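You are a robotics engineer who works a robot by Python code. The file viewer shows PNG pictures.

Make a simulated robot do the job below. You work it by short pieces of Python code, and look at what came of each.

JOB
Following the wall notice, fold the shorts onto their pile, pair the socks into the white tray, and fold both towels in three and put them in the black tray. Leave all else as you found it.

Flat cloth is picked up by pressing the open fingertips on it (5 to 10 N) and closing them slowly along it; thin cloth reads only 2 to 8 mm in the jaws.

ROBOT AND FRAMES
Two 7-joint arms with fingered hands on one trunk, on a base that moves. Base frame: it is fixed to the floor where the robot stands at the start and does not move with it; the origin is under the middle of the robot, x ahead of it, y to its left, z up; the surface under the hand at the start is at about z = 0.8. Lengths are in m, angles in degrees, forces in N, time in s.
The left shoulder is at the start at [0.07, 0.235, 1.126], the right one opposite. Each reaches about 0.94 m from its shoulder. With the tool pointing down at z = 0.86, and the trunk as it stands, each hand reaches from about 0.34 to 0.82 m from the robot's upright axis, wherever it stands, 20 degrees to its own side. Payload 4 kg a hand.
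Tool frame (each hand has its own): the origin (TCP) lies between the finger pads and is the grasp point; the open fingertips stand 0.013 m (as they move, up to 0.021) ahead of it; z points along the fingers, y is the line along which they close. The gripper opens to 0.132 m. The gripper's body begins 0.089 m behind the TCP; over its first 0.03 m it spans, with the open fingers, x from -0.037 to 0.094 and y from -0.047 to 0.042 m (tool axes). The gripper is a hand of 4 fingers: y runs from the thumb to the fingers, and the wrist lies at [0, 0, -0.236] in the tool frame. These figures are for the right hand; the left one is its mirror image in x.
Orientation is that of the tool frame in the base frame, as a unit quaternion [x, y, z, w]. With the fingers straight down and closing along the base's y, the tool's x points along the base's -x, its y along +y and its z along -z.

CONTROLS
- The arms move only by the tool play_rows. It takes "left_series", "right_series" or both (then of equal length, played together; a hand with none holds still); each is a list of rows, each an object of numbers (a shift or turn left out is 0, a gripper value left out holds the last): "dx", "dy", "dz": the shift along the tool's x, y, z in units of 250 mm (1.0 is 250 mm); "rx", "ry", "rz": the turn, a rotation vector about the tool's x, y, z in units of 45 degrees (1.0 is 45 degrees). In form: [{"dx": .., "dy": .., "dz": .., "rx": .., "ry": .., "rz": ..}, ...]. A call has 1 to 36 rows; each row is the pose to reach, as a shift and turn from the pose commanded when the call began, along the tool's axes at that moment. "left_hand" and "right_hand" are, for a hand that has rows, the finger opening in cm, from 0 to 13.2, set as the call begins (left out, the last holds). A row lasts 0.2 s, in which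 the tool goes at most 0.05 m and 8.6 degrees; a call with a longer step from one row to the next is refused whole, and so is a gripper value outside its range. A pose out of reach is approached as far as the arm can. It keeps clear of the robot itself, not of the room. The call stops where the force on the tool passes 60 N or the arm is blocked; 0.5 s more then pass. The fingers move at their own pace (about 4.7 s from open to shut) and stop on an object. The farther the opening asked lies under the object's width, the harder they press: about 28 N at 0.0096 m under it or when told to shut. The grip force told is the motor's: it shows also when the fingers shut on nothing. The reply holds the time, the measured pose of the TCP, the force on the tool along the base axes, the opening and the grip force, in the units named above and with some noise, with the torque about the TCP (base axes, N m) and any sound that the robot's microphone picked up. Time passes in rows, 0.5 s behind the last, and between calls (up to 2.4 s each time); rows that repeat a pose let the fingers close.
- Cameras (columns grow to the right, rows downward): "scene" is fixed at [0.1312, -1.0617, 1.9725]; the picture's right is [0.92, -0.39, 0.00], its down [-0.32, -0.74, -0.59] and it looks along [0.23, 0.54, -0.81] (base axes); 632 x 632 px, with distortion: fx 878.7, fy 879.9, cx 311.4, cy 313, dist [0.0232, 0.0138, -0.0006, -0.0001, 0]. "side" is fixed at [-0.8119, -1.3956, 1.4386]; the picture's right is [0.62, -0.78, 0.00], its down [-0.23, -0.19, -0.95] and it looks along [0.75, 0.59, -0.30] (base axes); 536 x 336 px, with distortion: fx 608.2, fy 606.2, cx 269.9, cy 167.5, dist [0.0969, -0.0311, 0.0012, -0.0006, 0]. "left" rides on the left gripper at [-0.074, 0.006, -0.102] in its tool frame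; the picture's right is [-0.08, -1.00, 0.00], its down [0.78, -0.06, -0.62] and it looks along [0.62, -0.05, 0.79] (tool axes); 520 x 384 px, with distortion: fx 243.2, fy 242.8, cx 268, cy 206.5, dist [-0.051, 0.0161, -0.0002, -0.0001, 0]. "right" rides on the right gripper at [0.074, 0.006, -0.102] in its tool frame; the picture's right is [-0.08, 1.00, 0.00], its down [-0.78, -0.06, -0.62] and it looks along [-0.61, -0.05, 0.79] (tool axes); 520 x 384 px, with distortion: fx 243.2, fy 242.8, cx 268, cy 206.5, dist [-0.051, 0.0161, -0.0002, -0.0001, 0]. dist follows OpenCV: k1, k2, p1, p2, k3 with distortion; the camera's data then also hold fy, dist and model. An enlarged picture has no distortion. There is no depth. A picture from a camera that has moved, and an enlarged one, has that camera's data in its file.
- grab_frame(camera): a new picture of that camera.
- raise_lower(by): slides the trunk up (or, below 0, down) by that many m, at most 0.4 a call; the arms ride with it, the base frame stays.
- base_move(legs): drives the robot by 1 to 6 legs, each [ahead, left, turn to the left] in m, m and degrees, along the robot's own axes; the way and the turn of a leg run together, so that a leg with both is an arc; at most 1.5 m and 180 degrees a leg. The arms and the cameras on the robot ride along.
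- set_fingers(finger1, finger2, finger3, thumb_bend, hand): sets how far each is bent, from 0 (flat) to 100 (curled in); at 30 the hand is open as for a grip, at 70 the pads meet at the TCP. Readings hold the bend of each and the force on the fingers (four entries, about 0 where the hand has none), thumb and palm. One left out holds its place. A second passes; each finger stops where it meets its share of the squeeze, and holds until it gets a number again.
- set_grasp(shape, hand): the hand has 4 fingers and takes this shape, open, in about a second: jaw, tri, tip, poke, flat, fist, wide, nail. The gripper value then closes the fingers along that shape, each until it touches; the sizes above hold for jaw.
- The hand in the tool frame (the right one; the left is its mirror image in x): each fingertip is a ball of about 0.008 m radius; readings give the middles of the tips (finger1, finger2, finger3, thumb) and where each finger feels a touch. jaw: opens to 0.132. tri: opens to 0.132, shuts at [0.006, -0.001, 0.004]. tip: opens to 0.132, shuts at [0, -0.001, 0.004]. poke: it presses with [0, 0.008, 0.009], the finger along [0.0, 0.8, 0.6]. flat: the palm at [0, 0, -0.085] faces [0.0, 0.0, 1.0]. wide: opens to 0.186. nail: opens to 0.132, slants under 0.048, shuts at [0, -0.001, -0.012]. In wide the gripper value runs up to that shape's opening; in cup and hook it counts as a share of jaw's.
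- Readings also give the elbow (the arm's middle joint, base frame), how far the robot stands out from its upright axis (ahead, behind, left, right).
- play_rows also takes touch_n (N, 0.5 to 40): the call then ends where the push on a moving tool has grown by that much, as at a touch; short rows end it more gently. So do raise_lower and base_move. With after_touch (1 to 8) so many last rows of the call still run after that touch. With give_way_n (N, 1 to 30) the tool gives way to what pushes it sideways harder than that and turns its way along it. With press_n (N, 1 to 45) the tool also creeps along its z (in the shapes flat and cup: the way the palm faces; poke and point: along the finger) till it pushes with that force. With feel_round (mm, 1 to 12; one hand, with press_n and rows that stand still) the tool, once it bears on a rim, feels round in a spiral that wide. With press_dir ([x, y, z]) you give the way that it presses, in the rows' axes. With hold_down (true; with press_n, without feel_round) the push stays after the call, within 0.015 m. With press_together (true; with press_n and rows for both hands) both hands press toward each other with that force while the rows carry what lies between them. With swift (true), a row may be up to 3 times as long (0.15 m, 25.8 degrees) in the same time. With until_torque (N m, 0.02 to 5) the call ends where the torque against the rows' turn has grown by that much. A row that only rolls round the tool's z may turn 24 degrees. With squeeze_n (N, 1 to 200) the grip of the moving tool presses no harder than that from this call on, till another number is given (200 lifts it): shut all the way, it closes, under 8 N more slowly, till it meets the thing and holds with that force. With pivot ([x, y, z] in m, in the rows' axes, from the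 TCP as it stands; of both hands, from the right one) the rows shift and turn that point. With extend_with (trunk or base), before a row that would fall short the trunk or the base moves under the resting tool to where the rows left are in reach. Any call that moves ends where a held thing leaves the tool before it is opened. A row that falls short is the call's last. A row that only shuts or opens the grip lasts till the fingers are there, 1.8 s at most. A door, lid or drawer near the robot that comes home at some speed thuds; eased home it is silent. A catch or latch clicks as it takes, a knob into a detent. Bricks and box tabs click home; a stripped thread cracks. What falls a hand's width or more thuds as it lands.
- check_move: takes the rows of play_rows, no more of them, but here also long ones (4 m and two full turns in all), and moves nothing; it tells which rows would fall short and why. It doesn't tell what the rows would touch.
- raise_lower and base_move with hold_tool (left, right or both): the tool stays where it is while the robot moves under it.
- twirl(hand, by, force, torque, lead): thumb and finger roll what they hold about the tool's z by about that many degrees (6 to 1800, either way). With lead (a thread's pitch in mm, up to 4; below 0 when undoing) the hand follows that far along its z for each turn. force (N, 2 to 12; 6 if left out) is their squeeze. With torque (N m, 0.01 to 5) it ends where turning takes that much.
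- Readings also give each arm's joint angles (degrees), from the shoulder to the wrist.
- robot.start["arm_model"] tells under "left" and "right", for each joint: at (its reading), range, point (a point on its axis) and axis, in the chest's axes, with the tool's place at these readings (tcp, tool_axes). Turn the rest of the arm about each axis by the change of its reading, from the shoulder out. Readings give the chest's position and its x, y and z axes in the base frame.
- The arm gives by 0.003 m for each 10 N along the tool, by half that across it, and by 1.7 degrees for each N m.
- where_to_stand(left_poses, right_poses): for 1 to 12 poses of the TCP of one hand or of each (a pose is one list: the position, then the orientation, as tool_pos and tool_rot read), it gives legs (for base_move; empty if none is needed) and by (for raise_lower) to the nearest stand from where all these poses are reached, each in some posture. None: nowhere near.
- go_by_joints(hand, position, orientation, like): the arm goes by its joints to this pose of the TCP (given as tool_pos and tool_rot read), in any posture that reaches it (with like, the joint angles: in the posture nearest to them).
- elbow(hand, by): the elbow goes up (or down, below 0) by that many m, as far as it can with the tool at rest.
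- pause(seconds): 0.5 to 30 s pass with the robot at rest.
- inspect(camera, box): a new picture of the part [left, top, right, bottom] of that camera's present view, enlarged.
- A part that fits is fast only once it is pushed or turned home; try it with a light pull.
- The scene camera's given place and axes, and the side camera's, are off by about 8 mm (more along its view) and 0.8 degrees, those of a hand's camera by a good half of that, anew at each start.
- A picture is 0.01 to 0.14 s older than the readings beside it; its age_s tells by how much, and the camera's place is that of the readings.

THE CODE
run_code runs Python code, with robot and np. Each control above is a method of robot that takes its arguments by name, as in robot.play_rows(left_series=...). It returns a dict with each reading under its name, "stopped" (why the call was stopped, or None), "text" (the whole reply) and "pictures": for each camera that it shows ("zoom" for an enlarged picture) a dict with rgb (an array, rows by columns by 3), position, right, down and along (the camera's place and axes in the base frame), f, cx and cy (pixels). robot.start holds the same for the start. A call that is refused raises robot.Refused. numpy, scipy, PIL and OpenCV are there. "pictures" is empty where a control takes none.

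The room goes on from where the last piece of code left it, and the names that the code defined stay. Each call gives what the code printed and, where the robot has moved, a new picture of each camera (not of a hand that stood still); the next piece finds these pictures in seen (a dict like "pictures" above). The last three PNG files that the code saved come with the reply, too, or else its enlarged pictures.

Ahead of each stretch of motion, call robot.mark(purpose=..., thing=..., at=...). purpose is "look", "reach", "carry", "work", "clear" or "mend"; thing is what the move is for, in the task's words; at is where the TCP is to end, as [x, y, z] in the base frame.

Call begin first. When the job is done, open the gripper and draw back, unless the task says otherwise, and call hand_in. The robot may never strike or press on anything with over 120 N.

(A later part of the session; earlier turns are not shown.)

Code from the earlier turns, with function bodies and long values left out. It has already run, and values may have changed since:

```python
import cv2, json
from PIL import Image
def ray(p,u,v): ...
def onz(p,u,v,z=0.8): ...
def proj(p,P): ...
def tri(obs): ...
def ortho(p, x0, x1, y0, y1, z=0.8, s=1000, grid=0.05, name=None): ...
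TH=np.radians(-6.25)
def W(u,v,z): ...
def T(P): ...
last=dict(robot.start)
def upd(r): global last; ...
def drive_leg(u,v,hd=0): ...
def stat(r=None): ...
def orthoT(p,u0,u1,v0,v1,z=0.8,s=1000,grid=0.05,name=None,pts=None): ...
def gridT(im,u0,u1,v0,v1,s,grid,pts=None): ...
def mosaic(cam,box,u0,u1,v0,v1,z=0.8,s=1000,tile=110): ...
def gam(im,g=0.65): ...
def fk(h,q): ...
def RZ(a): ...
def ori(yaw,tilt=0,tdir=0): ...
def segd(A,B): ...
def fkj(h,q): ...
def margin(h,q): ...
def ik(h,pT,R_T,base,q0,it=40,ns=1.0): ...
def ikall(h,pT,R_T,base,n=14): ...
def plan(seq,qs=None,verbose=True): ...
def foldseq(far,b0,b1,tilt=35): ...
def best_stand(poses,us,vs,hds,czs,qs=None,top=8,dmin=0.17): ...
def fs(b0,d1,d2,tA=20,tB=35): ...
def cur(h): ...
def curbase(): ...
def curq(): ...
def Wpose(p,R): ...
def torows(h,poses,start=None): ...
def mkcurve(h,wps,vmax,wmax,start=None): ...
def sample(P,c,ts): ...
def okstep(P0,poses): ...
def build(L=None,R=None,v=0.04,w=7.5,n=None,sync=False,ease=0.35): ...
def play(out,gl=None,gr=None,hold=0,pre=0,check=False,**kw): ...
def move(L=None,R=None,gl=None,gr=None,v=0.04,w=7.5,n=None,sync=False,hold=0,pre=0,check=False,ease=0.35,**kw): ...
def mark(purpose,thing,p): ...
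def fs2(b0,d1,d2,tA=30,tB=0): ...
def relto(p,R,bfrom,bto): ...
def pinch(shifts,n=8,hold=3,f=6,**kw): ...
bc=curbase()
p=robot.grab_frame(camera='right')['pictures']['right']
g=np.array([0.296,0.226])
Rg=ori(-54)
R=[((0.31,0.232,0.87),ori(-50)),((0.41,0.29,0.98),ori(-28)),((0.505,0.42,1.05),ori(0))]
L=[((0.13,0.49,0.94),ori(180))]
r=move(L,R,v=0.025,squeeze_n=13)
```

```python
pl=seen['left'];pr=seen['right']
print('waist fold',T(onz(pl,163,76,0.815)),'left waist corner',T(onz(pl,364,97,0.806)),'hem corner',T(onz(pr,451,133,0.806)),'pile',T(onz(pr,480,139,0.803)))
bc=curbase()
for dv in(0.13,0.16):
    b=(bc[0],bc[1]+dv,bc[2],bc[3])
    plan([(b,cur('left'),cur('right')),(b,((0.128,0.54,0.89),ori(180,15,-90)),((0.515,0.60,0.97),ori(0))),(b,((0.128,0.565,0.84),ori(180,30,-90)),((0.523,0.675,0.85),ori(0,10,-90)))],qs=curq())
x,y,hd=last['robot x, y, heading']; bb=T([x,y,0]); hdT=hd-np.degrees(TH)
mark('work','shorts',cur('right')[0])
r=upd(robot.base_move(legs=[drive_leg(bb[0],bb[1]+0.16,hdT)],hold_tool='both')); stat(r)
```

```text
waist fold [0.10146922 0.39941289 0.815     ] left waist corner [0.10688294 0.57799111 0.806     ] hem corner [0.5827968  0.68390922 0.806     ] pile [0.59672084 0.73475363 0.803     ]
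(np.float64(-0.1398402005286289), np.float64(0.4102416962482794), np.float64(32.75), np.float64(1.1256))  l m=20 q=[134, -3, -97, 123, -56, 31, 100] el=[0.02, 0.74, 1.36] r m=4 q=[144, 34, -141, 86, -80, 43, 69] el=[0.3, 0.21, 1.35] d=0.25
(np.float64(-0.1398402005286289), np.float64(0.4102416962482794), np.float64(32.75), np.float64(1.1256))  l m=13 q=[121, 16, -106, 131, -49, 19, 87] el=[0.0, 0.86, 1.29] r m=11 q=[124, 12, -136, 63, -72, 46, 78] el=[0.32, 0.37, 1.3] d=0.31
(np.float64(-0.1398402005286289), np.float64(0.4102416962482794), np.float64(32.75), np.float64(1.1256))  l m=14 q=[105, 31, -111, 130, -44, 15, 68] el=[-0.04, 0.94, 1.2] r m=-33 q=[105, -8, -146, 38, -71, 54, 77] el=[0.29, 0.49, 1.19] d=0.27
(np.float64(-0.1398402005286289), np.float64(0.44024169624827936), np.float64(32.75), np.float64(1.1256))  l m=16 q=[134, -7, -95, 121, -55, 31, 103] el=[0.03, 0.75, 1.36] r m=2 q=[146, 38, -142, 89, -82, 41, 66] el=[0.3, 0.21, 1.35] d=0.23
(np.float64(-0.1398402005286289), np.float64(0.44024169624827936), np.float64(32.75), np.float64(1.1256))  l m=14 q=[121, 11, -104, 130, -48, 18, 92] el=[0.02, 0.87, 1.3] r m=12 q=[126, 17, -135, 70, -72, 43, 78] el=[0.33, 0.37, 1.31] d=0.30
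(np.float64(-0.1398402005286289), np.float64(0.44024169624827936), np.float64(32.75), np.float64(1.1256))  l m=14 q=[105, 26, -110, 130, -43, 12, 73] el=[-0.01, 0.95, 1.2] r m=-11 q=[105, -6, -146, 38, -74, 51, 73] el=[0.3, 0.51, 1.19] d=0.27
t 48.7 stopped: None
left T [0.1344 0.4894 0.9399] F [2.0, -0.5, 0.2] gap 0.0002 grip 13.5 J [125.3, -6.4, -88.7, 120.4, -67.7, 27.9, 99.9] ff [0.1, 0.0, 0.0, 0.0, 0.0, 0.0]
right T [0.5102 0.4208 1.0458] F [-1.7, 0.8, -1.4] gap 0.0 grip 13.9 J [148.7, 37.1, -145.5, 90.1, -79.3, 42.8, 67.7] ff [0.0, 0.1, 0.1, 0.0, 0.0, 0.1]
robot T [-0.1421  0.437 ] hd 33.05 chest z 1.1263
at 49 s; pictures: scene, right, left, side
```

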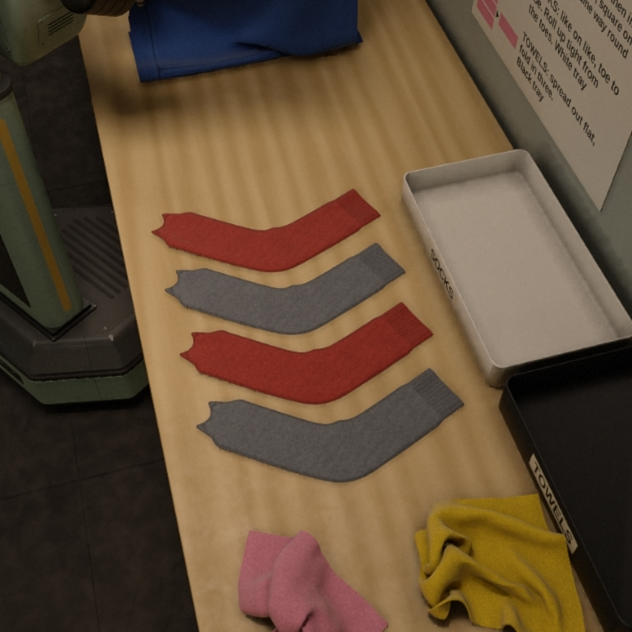

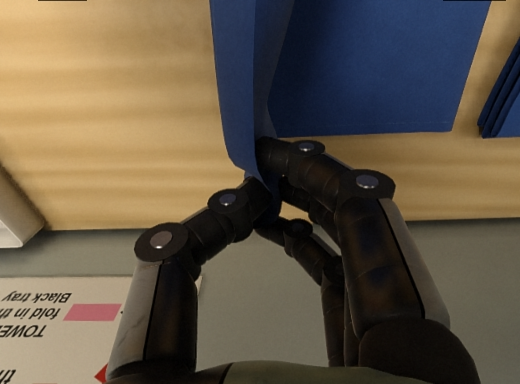

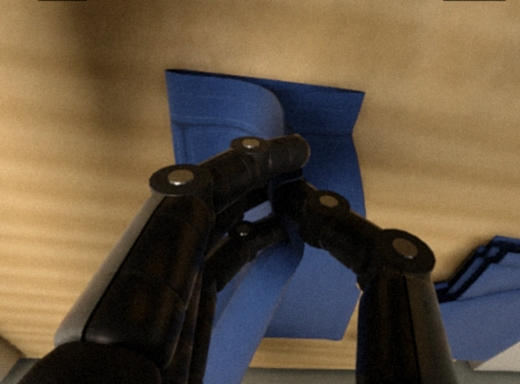

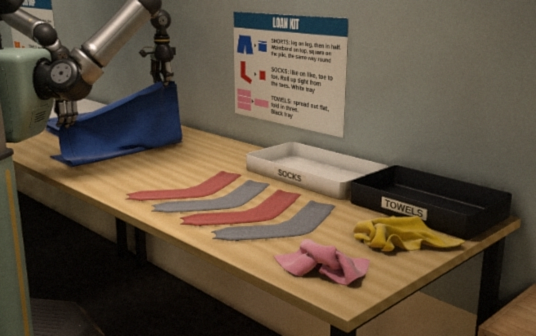

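```python
L=[((0.131,0.52,0.922),ori(180,10,-90)),((0.130,0.545,0.89),ori(180,20,-90)),((0.130,0.562,0.845),ori(180,32,-90))]
R=[((0.513,0.52,1.015),ori(0)),((0.516,0.61,0.945),ori(0)),((0.517,0.66,0.86),ori(0))]
print(move(L,R,check=True,sync=True)[:200])
mark('work','shorts',R[-1][0])
r=move(L,R,v=0.022,sync=True); stat(r); print(r['right_fingertips'],r['left_fingertips'])
z=robot.inspect(camera='side',box=[30,70,230,195])
```

```text
every row is in reach
left fingertips at the last pose, as now bent (base frame): [[0.394, 0.551, 0.84], [0.415, 0.536, 0.842], [0.439, 0.545, 0.841], [0.417, 0.554, 0.838]]
right fingertips at the la
t 52.7 stopped: None
left T [0.1301 0.5616 0.8454] F [1.2, 0.2, -0.9] gap 0.0002 grip 12.9 J [98.7, 28.9, -102.1, 130.6, -49.1, 12.0, 71.1] ff [0.0, 0.0, 0.0, 0.1, 0.1, 0.0]
right T [0.518  0.66   0.8604] F [-0.8, -0.2, -0.2] gap 0.0 grip 12.9 J [111.0, 12.1, -129.6, 61.2, -68.2, 34.2, 81.9] ff [0.1, 0.0, 0.0, 0.0, 0.0, 0.0]
robot T [-0.1422  0.4371] hd 33.05 chest z 1.1258
[[0.0232, -0.0003, 0.0028], [-0.0005, 0.0126, 0.0041], [-0.0231, -0.0025, 0.0029], [-0.0002, -0.0063, 0.0018]] [[-0.0231, -0.0066, 0.0021], [0.0001, 0.0047, 0.0069], [0.0221, -0.006, 0.0028], [0.0, -0.0125, 0.0014]]
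at 53 s; pictures: scene, right, left, side, 090_zoom.png
```

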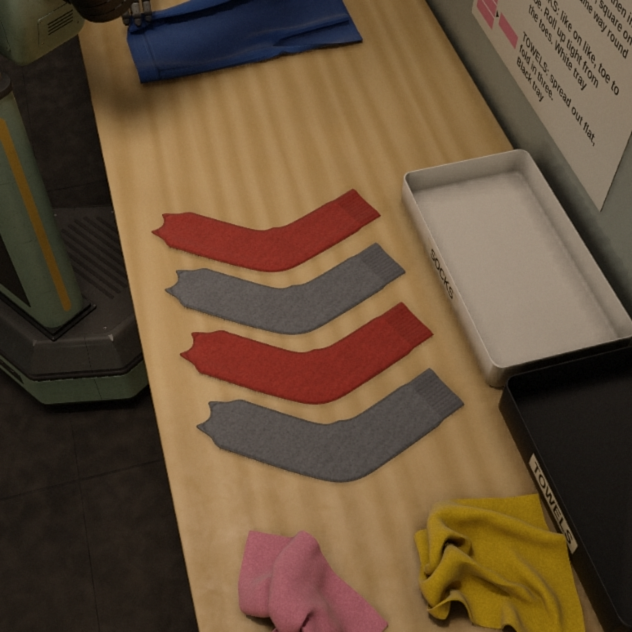

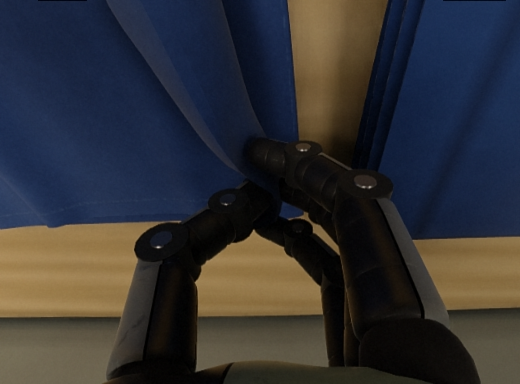

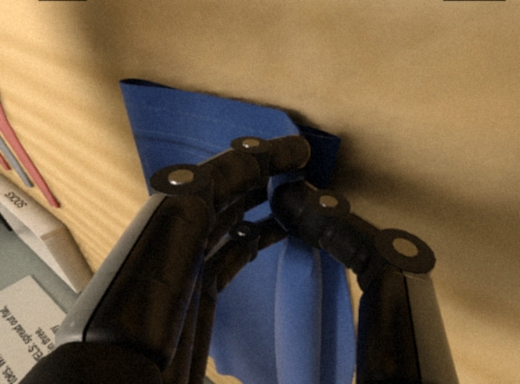

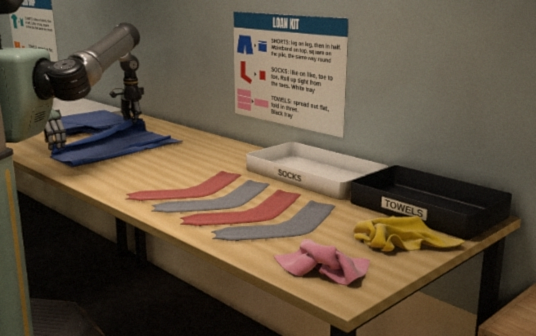

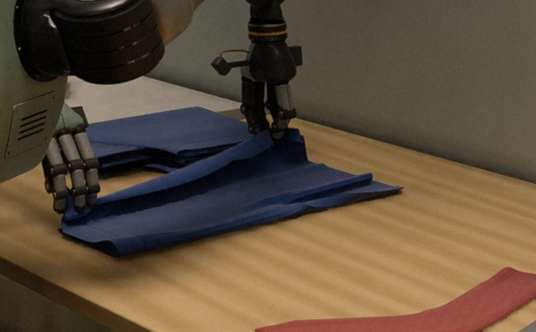

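```python
def zoom(cam,box,name,k=1.6,g=0.6):
    z=robot.inspect(camera=cam,box=box)['pictures']['zoom']
    Image.fromarray(cv2.resize(gam(z['rgb'],g),None,fx=k,fy=k,interpolation=cv2.INTER_CUBIC)).save(name); return z
zoom('side',[45,105,190,180],'a.png',2)
im=mosaic('scene',[110,0,400,100],0.05,0.65,0.3,0.65,z=0.81,s=1800,tile=120)
Image.fromarray(gridT(gam(im,0.6),0.05,0.65,0.3,0.65,1800,0.05)).save('b.png')
p=robot.grab_frame(camera='right')['pictures']['right']
Image.fromarray(gridT(gam(orthoT(p,0.42,0.65,0.4,0.85,z=0.812,s=2000),0.6),0.42,0.65,0.4,0.85,2000,0.05)).save('c.png')
```

```text
at 53 s; pictures: a.png, b.png, c.png
```

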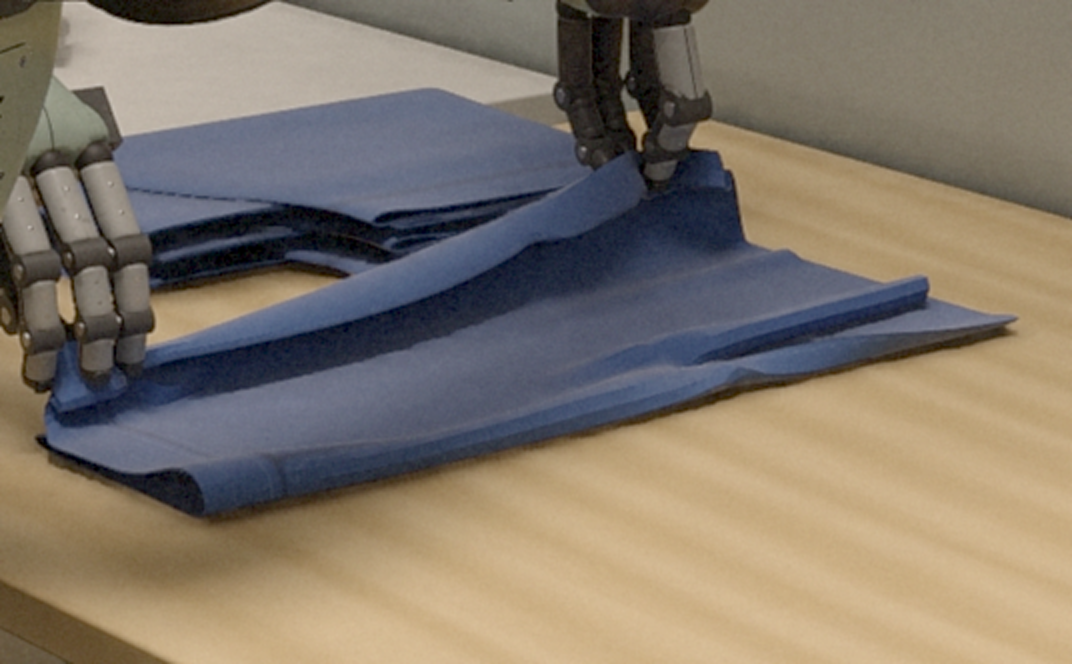

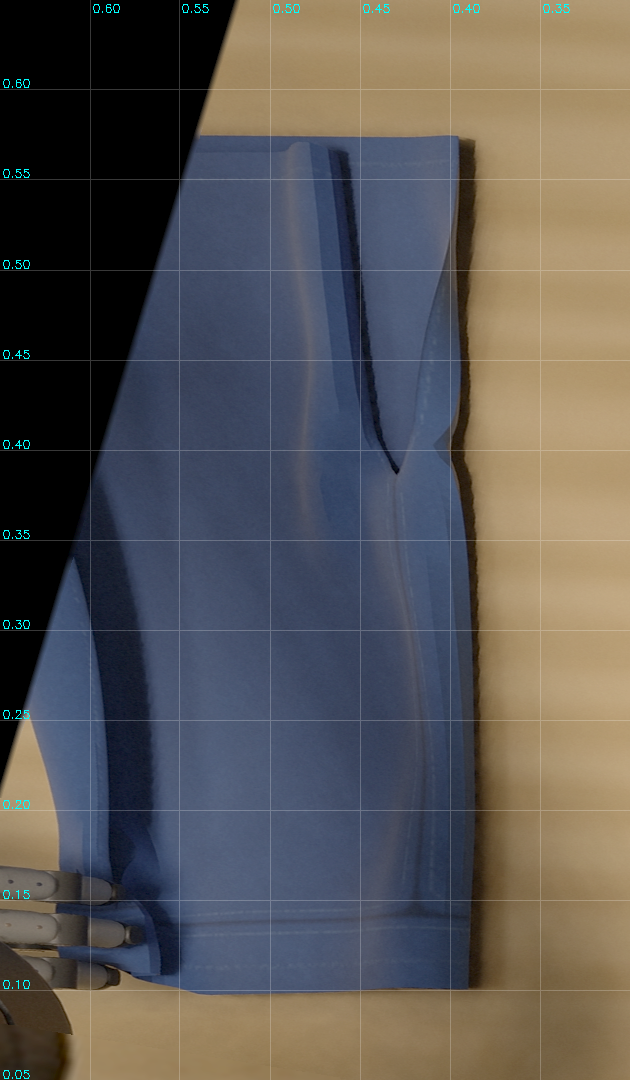

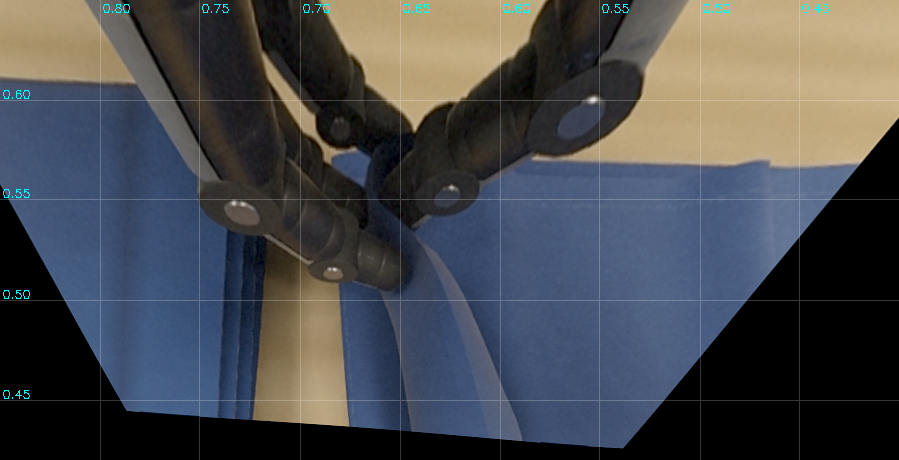

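```python
for vA,zA,uA in((0.45,0.945,0.135),(0.42,0.955,0.135),(0.40,0.96,0.135)):
    L=[((0.131,0.515,0.90),ori(180,20,-90)),((uA,vA,zA),ori(180,0,-90))]
    R=[((0.515,0.555,0.975),ori(0)),((0.512,0.375,1.035),ori(0))]
    print(vA,move(L,R,check=True,sync=True)[:300]); plan([(curbase(),L[-1],R[-1])],qs=curq())
```

```text
0.45 every row is in reach
left fingertips at the last pose, as now bent (base frame): [[0.387, 0.442, 0.943], [0.408, 0.428, 0.938], [0.432, 0.436, 0.943], [0.41, 0.445, 0.944]]
right fingertips at the last pose, as now bent (base frame): [[0.752, 0.32, 1.032], [0.776, 0.33, 1.03], [0.798, 0.313, 1.032]
(np.float64(-0.13618918247399642), np.float64(0.4388820759350563), np.float64(33.05), np.float64(1.1258))  l m=10 q=[136, -13, -93, 116, -55, 33, 105] el=[0.04, 0.71, 1.36] r m=1 q=[150, 44, -146, 92, -83, 38, 63] el=[0.3, 0.17, 1.34] d=0.19
0.42 left hand would fall short: row 9 (row 9: the arm would meet the robot's body; short by 0.013 m and 2.0 degrees; the last pose is in reach with the trunk moved by -0.2 m; with extend_with the robot looks for a place from which the rows are in reach)
left fingertips at the last pose, as now bent (bas
(np.float64(-0.13618918247399642), np.float64(0.4388820759350563), np.float64(33.05), np.float64(1.1258))  l m=7 q=[139, -16, -91, 112, -54, 36, 107] el=[0.04, 0.69, 1.37] r m=1 q=[150, 44, -146, 92, -83, 38, 63] el=[0.3, 0.17, 1.34] d=0.16
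0.4 left hand would fall short: row 8, 9 (row 8: the arm would meet the robot's body; short by 0.009 m and 1.0 degrees; the last pose is in reach with the trunk moved by -0.25 m; with extend_with the robot looks for a place from which the rows are in reach)
left fingertips at the last pose, as now bent 
(np.float64(-0.13618918247399642), np.float64(0.4388820759350563), np.float64(33.05), np.float64(1.1258))  l m=4 q=[141, -19, -90, 109, -53, 38, 108] el=[0.04, 0.67, 1.37] r m=1 q=[150, 44, -146, 92, -83, 38, 63] el=[0.3, 0.17, 1.34] d=0.15
at 53 s; pictures: scene, side
```

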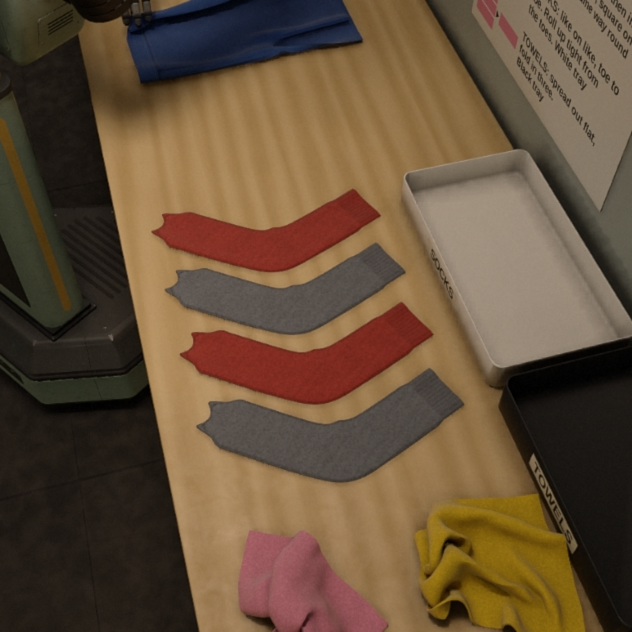

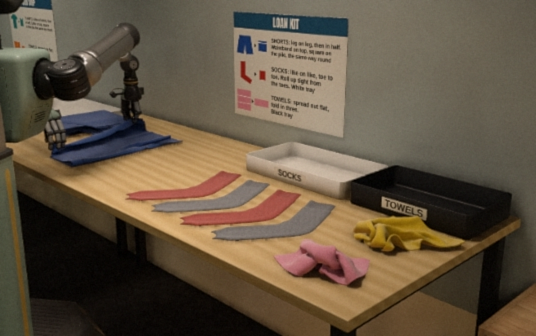

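```python
L=[((0.132,0.51,0.895),ori(180,20,-90)),((0.135,0.44,0.935),ori(180,0,-90))]
R=[((0.515,0.55,0.965),ori(0)),((0.512,0.375,1.03),ori(0))]
mark('mend','shorts',R[-1][0])
r=move(L,R,v=0.028,sync=True); stat(r); print(r['right_fingertips'],r['left_fingertips'])
zoom('side',[45,80,200,180],'a.png',2)
im=mosaic('scene',[110,0,400,100],0.05,0.65,0.3,0.65,z=0.81,s=1400,tile=120)
Image.fromarray(gridT(gam(im,0.6),0.05,0.65,0.3,0.65,1400,0.05)).save('b.png')
```

```text
t 56.8 stopped: None
left T [0.1353 0.4391 0.9348] F [1.6, -0.4, 0.6] gap 0.0002 grip 12.7 J [125.2, -14.7, -86.7, 114.4, -68.6, 27.8, 102.1] ff [0.0, 0.1, 0.0, 0.0, 0.0, 0.0]
right T [0.512  0.3744 1.0298] F [-1.4, 0.6, -0.9] gap 0.0 grip 12.7 J [149.8, 45.0, -144.6, 92.9, -83.8, 37.3, 63.4] ff [0.0, 0.0, 0.1, 0.0, 0.1, 0.1]
robot T [-0.1422  0.4371] hd 33.05 chest z 1.1258
[[0.0229, 0.0013, 0.0031], [-0.0005, 0.0126, 0.0041], [-0.0231, -0.0025, 0.0029], [-0.0002, -0.0063, 0.0018]] [[-0.0231, -0.0066, 0.0021], [0.0001, 0.0047, 0.0069], [0.023, -0.005, 0.0019], [0.0, -0.0125, 0.0014]]
at 57 s; pictures: scene, right, left, side, a.png, b.png
```

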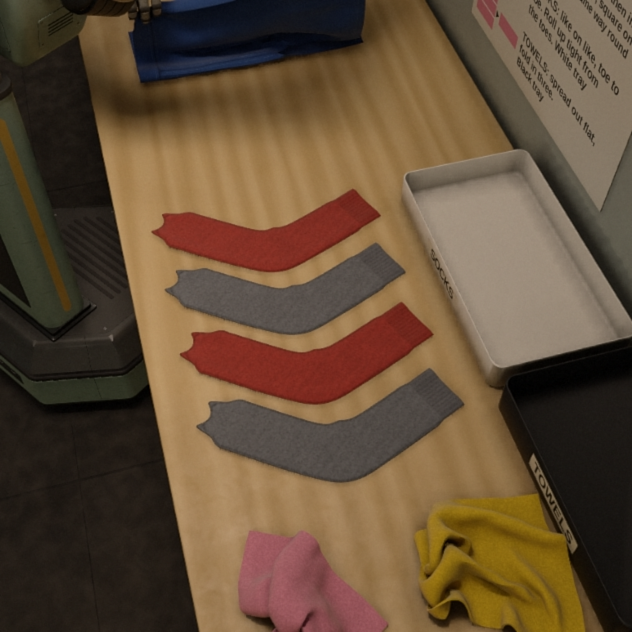

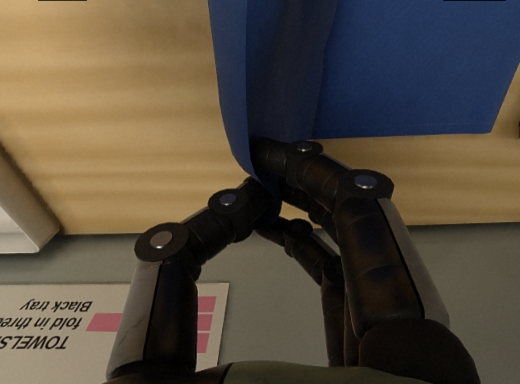

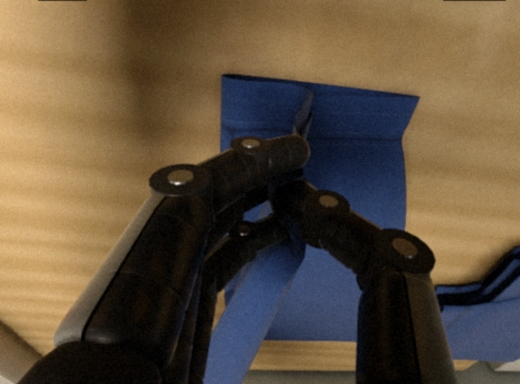

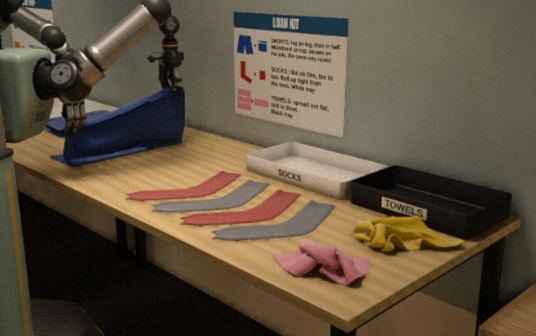

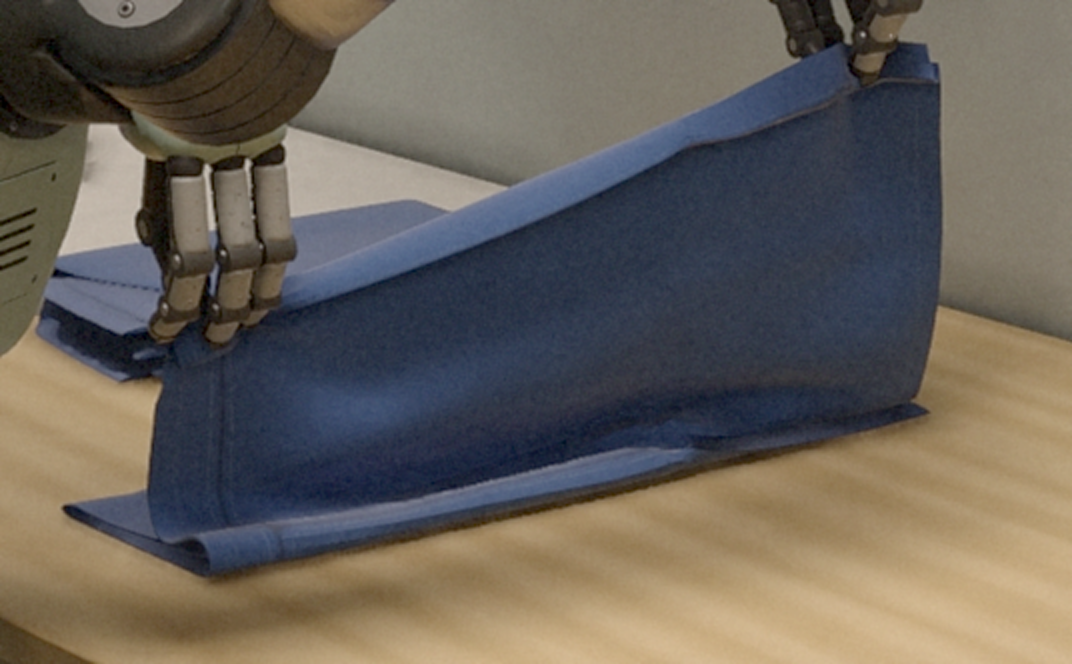

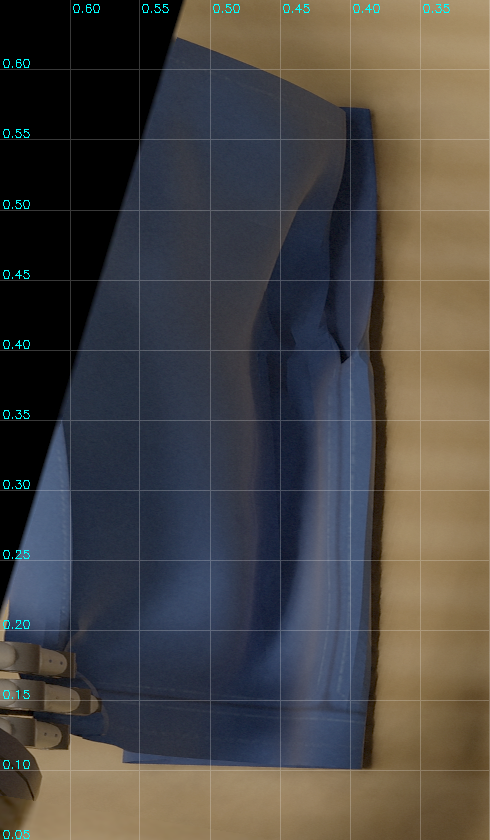

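```python
for tB in(35,25,15,5):
    L=[((0.133,0.465,0.918),ori(180,8,-90)),((0.131,0.495,0.89),ori(180,20,-90)),((0.13,0.523,0.86),ori(180,32,-90)),((0.13,0.538,0.842),ori(180,42,-90))]
    R=[((0.513,0.46,1.003),ori(0)),((0.515,0.535,0.94),ori(0,tB*.3,-90)),((0.517,0.59,0.878),ori(0,tB*.7,-90)),((0.518,0.612,0.848),ori(0,tB,-90))]
    t=move(L,R,check=True,sync=True); print(tB,t[:160])
    if t.startswith('every'): break
mark('work','shorts',R[-1][0])
r=move(L,R,v=0.022,sync=True); stat(r)
zoom('side',[45,100,190,180],'a.png',2)
im=mosaic('scene',[110,0,400,100],0.05,0.65,0.3,0.65,z=0.812,s=1400,tile=120)
Image.fromarray(gridT(gam(im,0.6),0.05,0.65,0.3,0.65,1400,0.05)).save('b.png')
```

```text
35 right hand would fall short: row 8, 9, 10 (row 8: joint 3, 5 at its end (1 is at the shoulder); short by 0.027 m and 6.0 degrees; no clear posture reaches the l
25 right hand would fall short: row 9, 10 (row 9: joint 3, 5 at its end (1 is at the shoulder); short by 0.01 m and 2.0 degrees; no clear posture reaches the last 
15 every row is in reach
left fingertips at the last pose, as now bent (base frame): [[0.391, 0.528, 0.836], [0.412, 0.514, 0.84], [0.436, 0.522, 0.837], [0.414, 0
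t 60.2 stopped: None
left T [0.128  0.5388 0.8426] F [1.4, 0.2, -0.8] gap 0.0002 grip 12.8 J [92.4, 32.3, -102.2, 129.9, -42.5, 12.5, 66.2] ff [0.0, 0.0, 0.0, 0.0, 0.1, 0.0]
right T [0.5184 0.6136 0.8489] F [-0.6, -0.1, 0.0] gap 0.0 grip 12.7 J [109.7, 1.4, -143.7, 52.6, -75.7, 44.3, 75.0] ff [0.2, 0.0, 0.0, 0.0, 0.1, 0.1]
robot T [-0.1422  0.4371] hd 33.05 chest z 1.1254
at 61 s; pictures: scene, right, left, side, a.png, b.png
```

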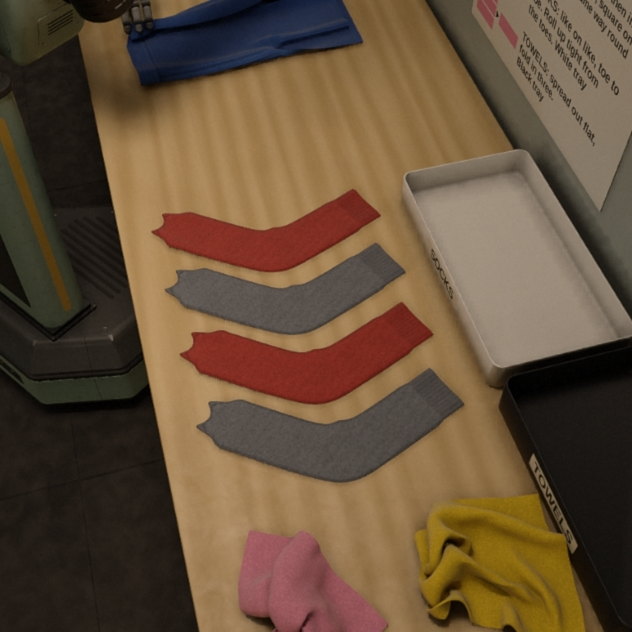

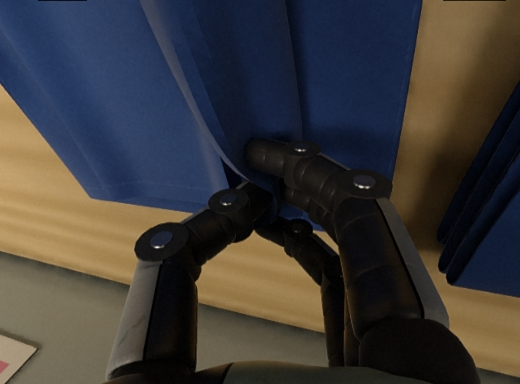

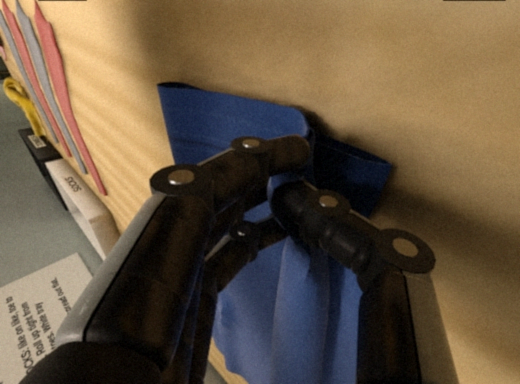

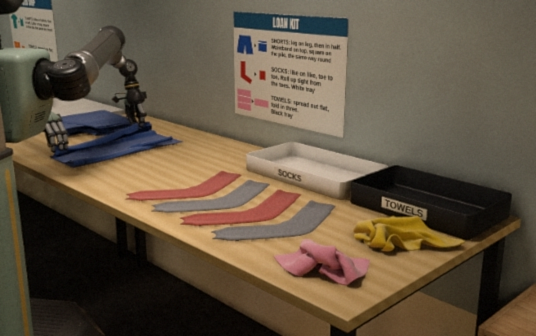

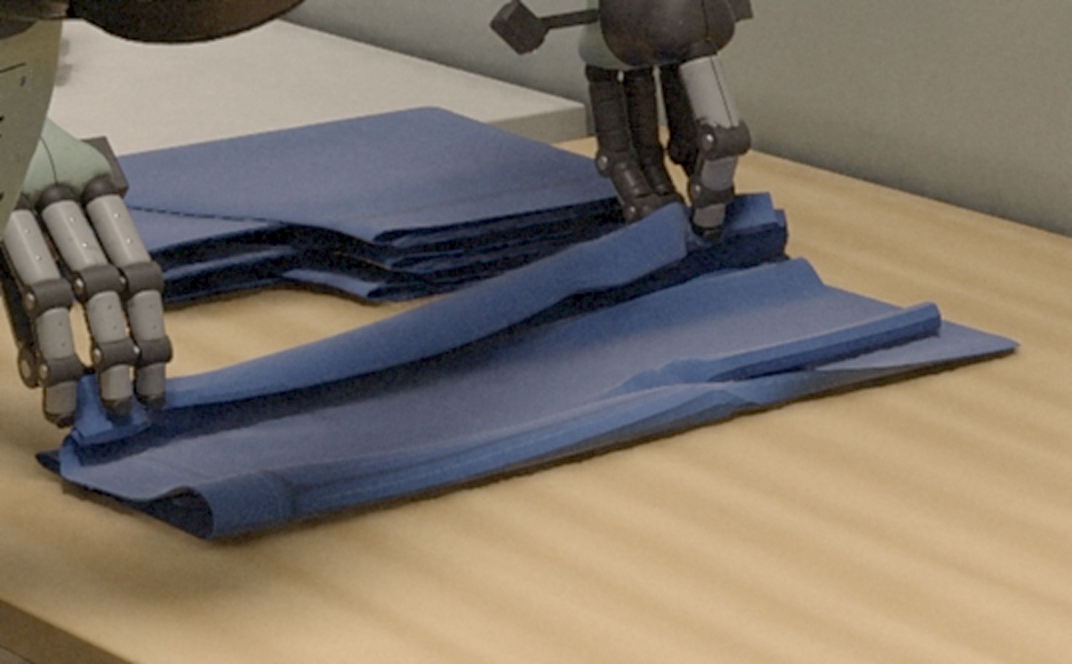

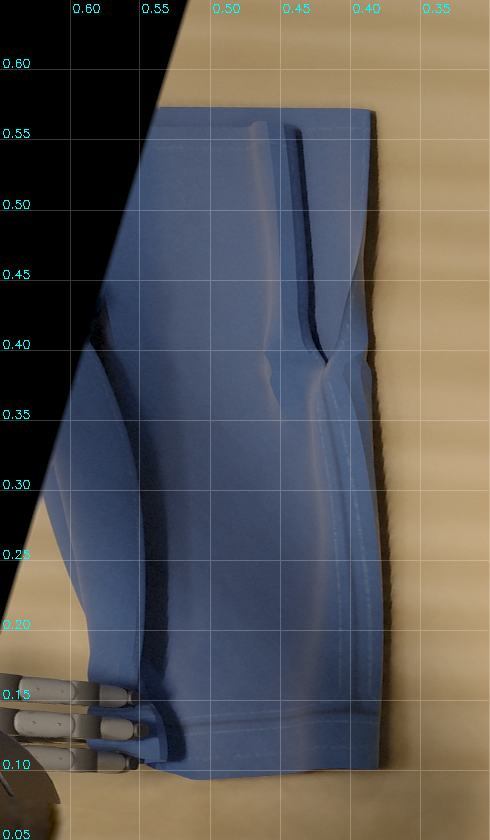

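```python
zoom('side',[140,122,190,153],'a.png',2)
zoom('scene',[270,0,370,70],'b.png',1.5)
zoom('right',[60,120,260,260],'c.png',2,0.5)
```

```text
at 61 s; pictures: a.png, b.png, c.png
```

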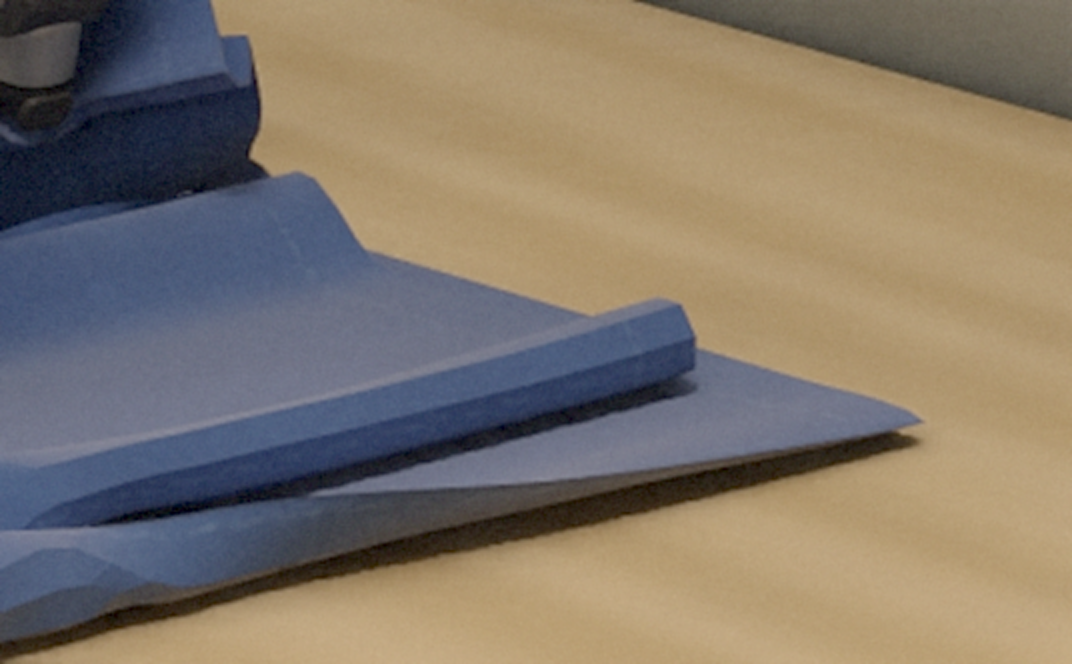

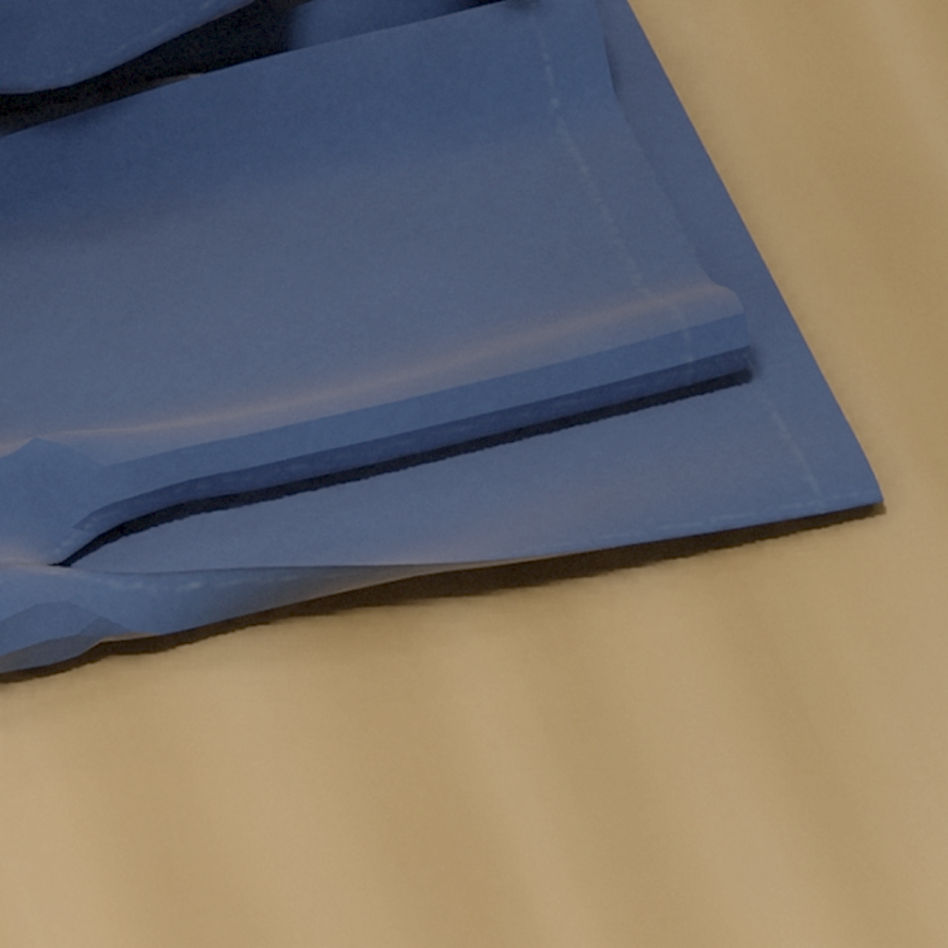

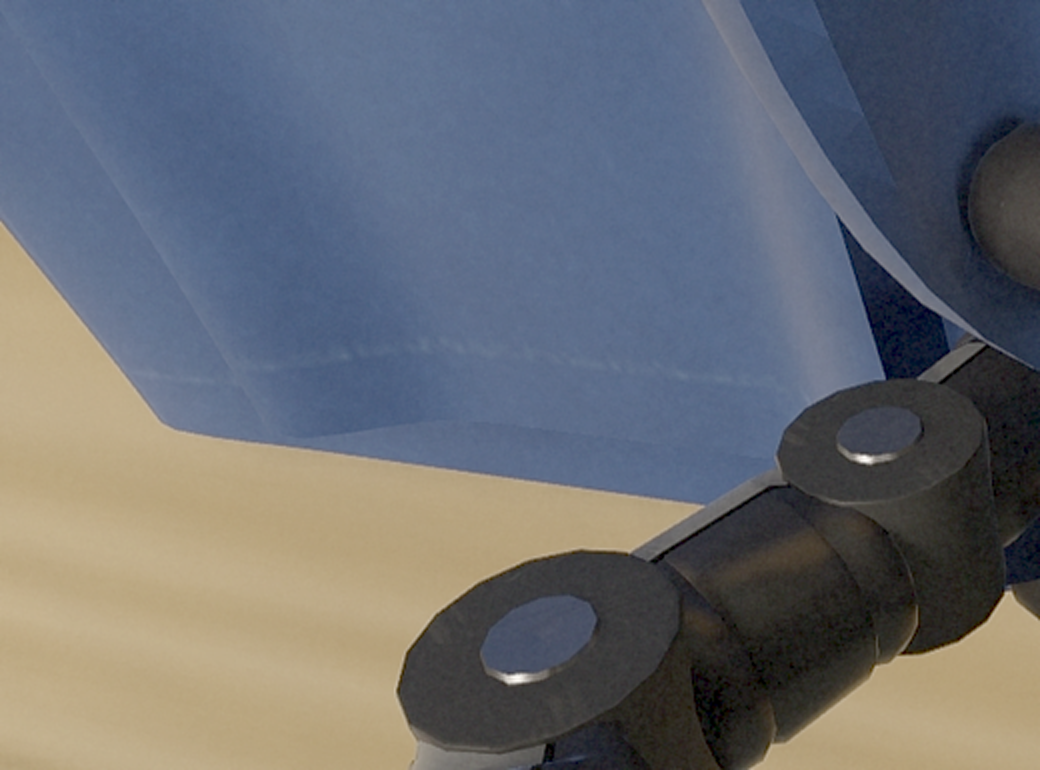

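```python
L=[((0.13,0.56,0.842),ori(180,50,-90))]; R=[((0.52,0.65,0.845),ori(0,6,-90))]
print(move(L,R,check=True)[:150])
mark('work','shorts',R[-1][0])
r=move(L,R,v=0.012,sync=True); stat(r)
zoom('side',[45,100,190,180],'a.png',2)
mark('clear','shorts',(0.50,0.69,0.93))
o=build([((0.13,0.585,0.845),ori(180,50,-90)),((0.13,0.62,0.86),ori(180,45,-90)),((0.15,0.65,0.93),ori(180,15,-90))],
        [((0.52,0.675,0.848),ori(0,2,-90)),((0.52,0.70,0.87),ori(0)),((0.49,0.69,0.95),ori(0))],v=0.016,sync=True)
print(play(o,check=True)[:150])
r=play(o,pre=3,gl=3.5,gr=3.5); stat(r)
zoom('side',[45,100,190,180],'b.png',2)
```

```text
every row is in reach
left fingertips at the last pose, as now bent (base frame): [[0.395, 0.548, 0.835], [0.417, 0.534, 0.841], [0.441, 0.543, 0.836]
t 62.0 stopped: None
left T [0.1308 0.5602 0.8415] F [1.7, -0.1, -1.2] gap 0.0002 grip 12.9 J [89.4, 39.0, -104.6, 126.6, -37.2, 20.2, 57.9] ff [0.0, 0.1, 0.0, 0.0, 0.0, 0.1]
right T [0.5199 0.6502 0.8457] F [-1.2, -0.3, 0.1] gap 0.0 grip 13.1 J [110.1, 5.4, -138.1, 55.6, -68.4, 40.9, 80.7] ff [0.1, 0.0, 0.1, 0.1, 0.0, 0.0]
robot T [-0.1422  0.437 ] hd 33.05 chest z 1.1259
every row is in reach
left fingertips at the last pose, as now bent (base frame): [[0.424, 0.639, 0.926], [0.446, 0.623, 0.925], [0.47, 0.633, 0.927],
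t 66.7 stopped: None
left T [0.1514 0.6498 0.9292] F [0.2, 0.4, -0.5] gap 0.0352 grip 0.1 J [117.1, 28.3, -98.9, 126.8, -63.7, 26.7, 71.6] ff [0.0, 0.1, 0.0, 0.0, 0.0, 0.1]
right T [0.4902 0.6893 0.949 ] F [0.0, 0.0, -0.1] gap 0.0344 grip 0.0 J [119.0, 6.1, -130.1, 58.3, -74.4, 43.0, 81.4] ff [0.0, 0.0, 0.0, 0.0, 0.1, 0.0]
robot T [-0.1422  0.4371] hd 33.05 chest z 1.1269
at 67 s; pictures: scene, right, left, side, a.png, b.png
```

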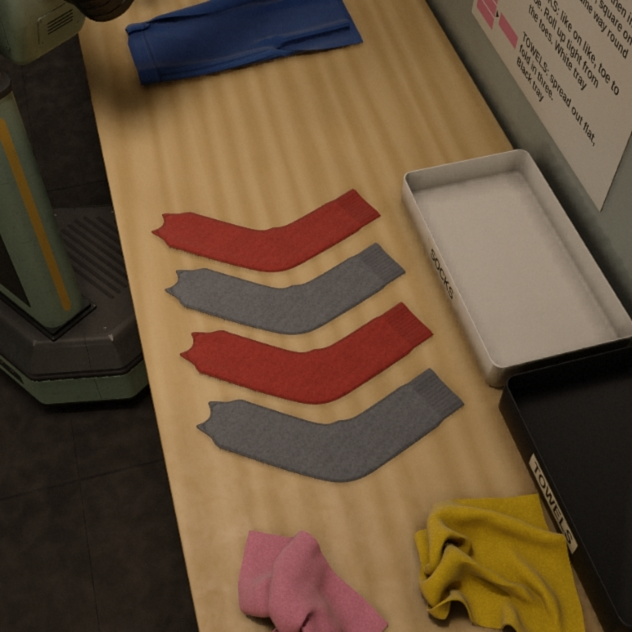

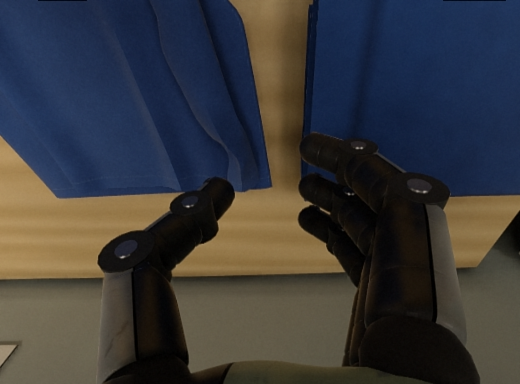

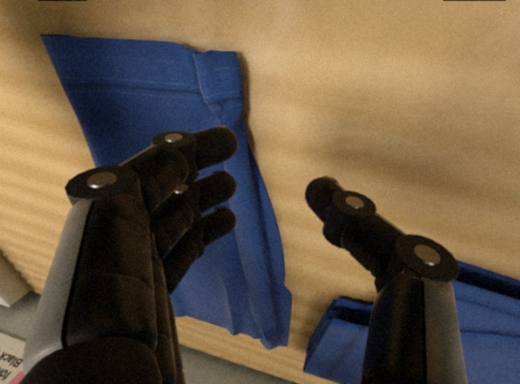

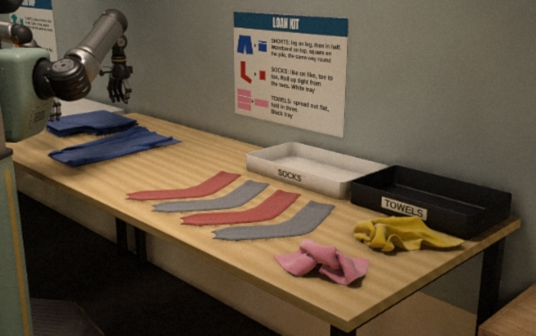

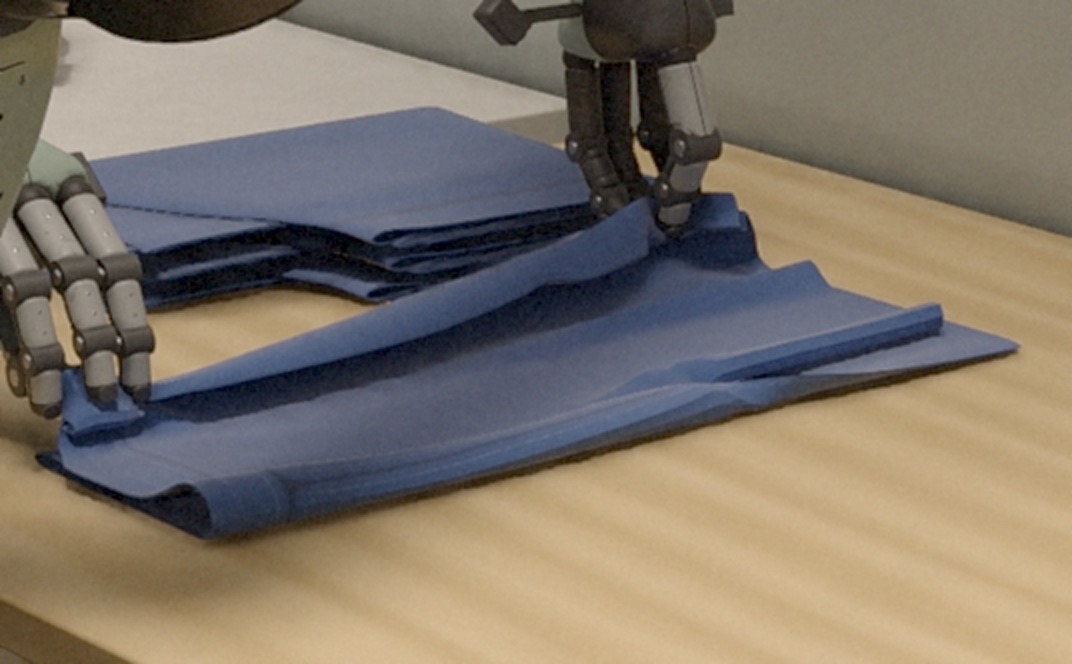

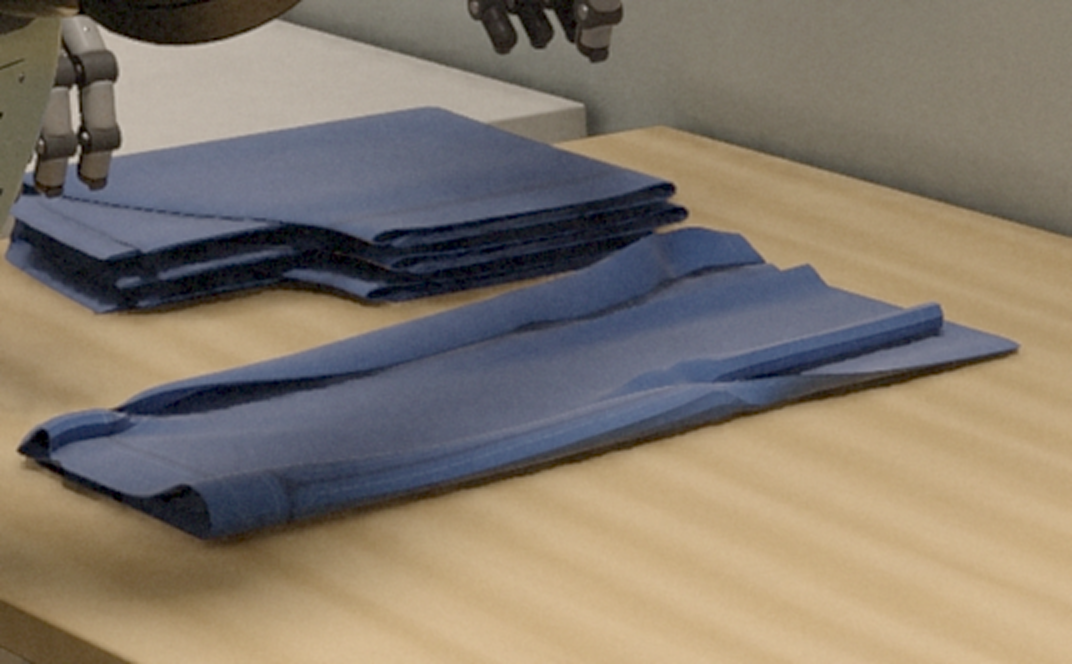

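```python
zoom('right',[100,0,330,200],'a.png',1.8,0.5)
zoom('left',[120,20,340,200],'b.png',1.8,0.55)
im=mosaic('left',[20,20,520,384],0.05,0.65,0.35,1.05,z=0.818,s=1400,tile=200)
im2=mosaic('right',[0,0,520,280],0.05,0.65,0.35,1.05,z=0.818,s=1400,tile=200)
k=int((0.65-0.43)*1400); im[:k]=im2[:k]
Image.fromarray(gridT(gam(im,0.55),0.05,0.65,0.35,1.05,1400,0.05)).save('c.png')
```

```text
at 67 s; pictures: a.png, b.png, c.png
```

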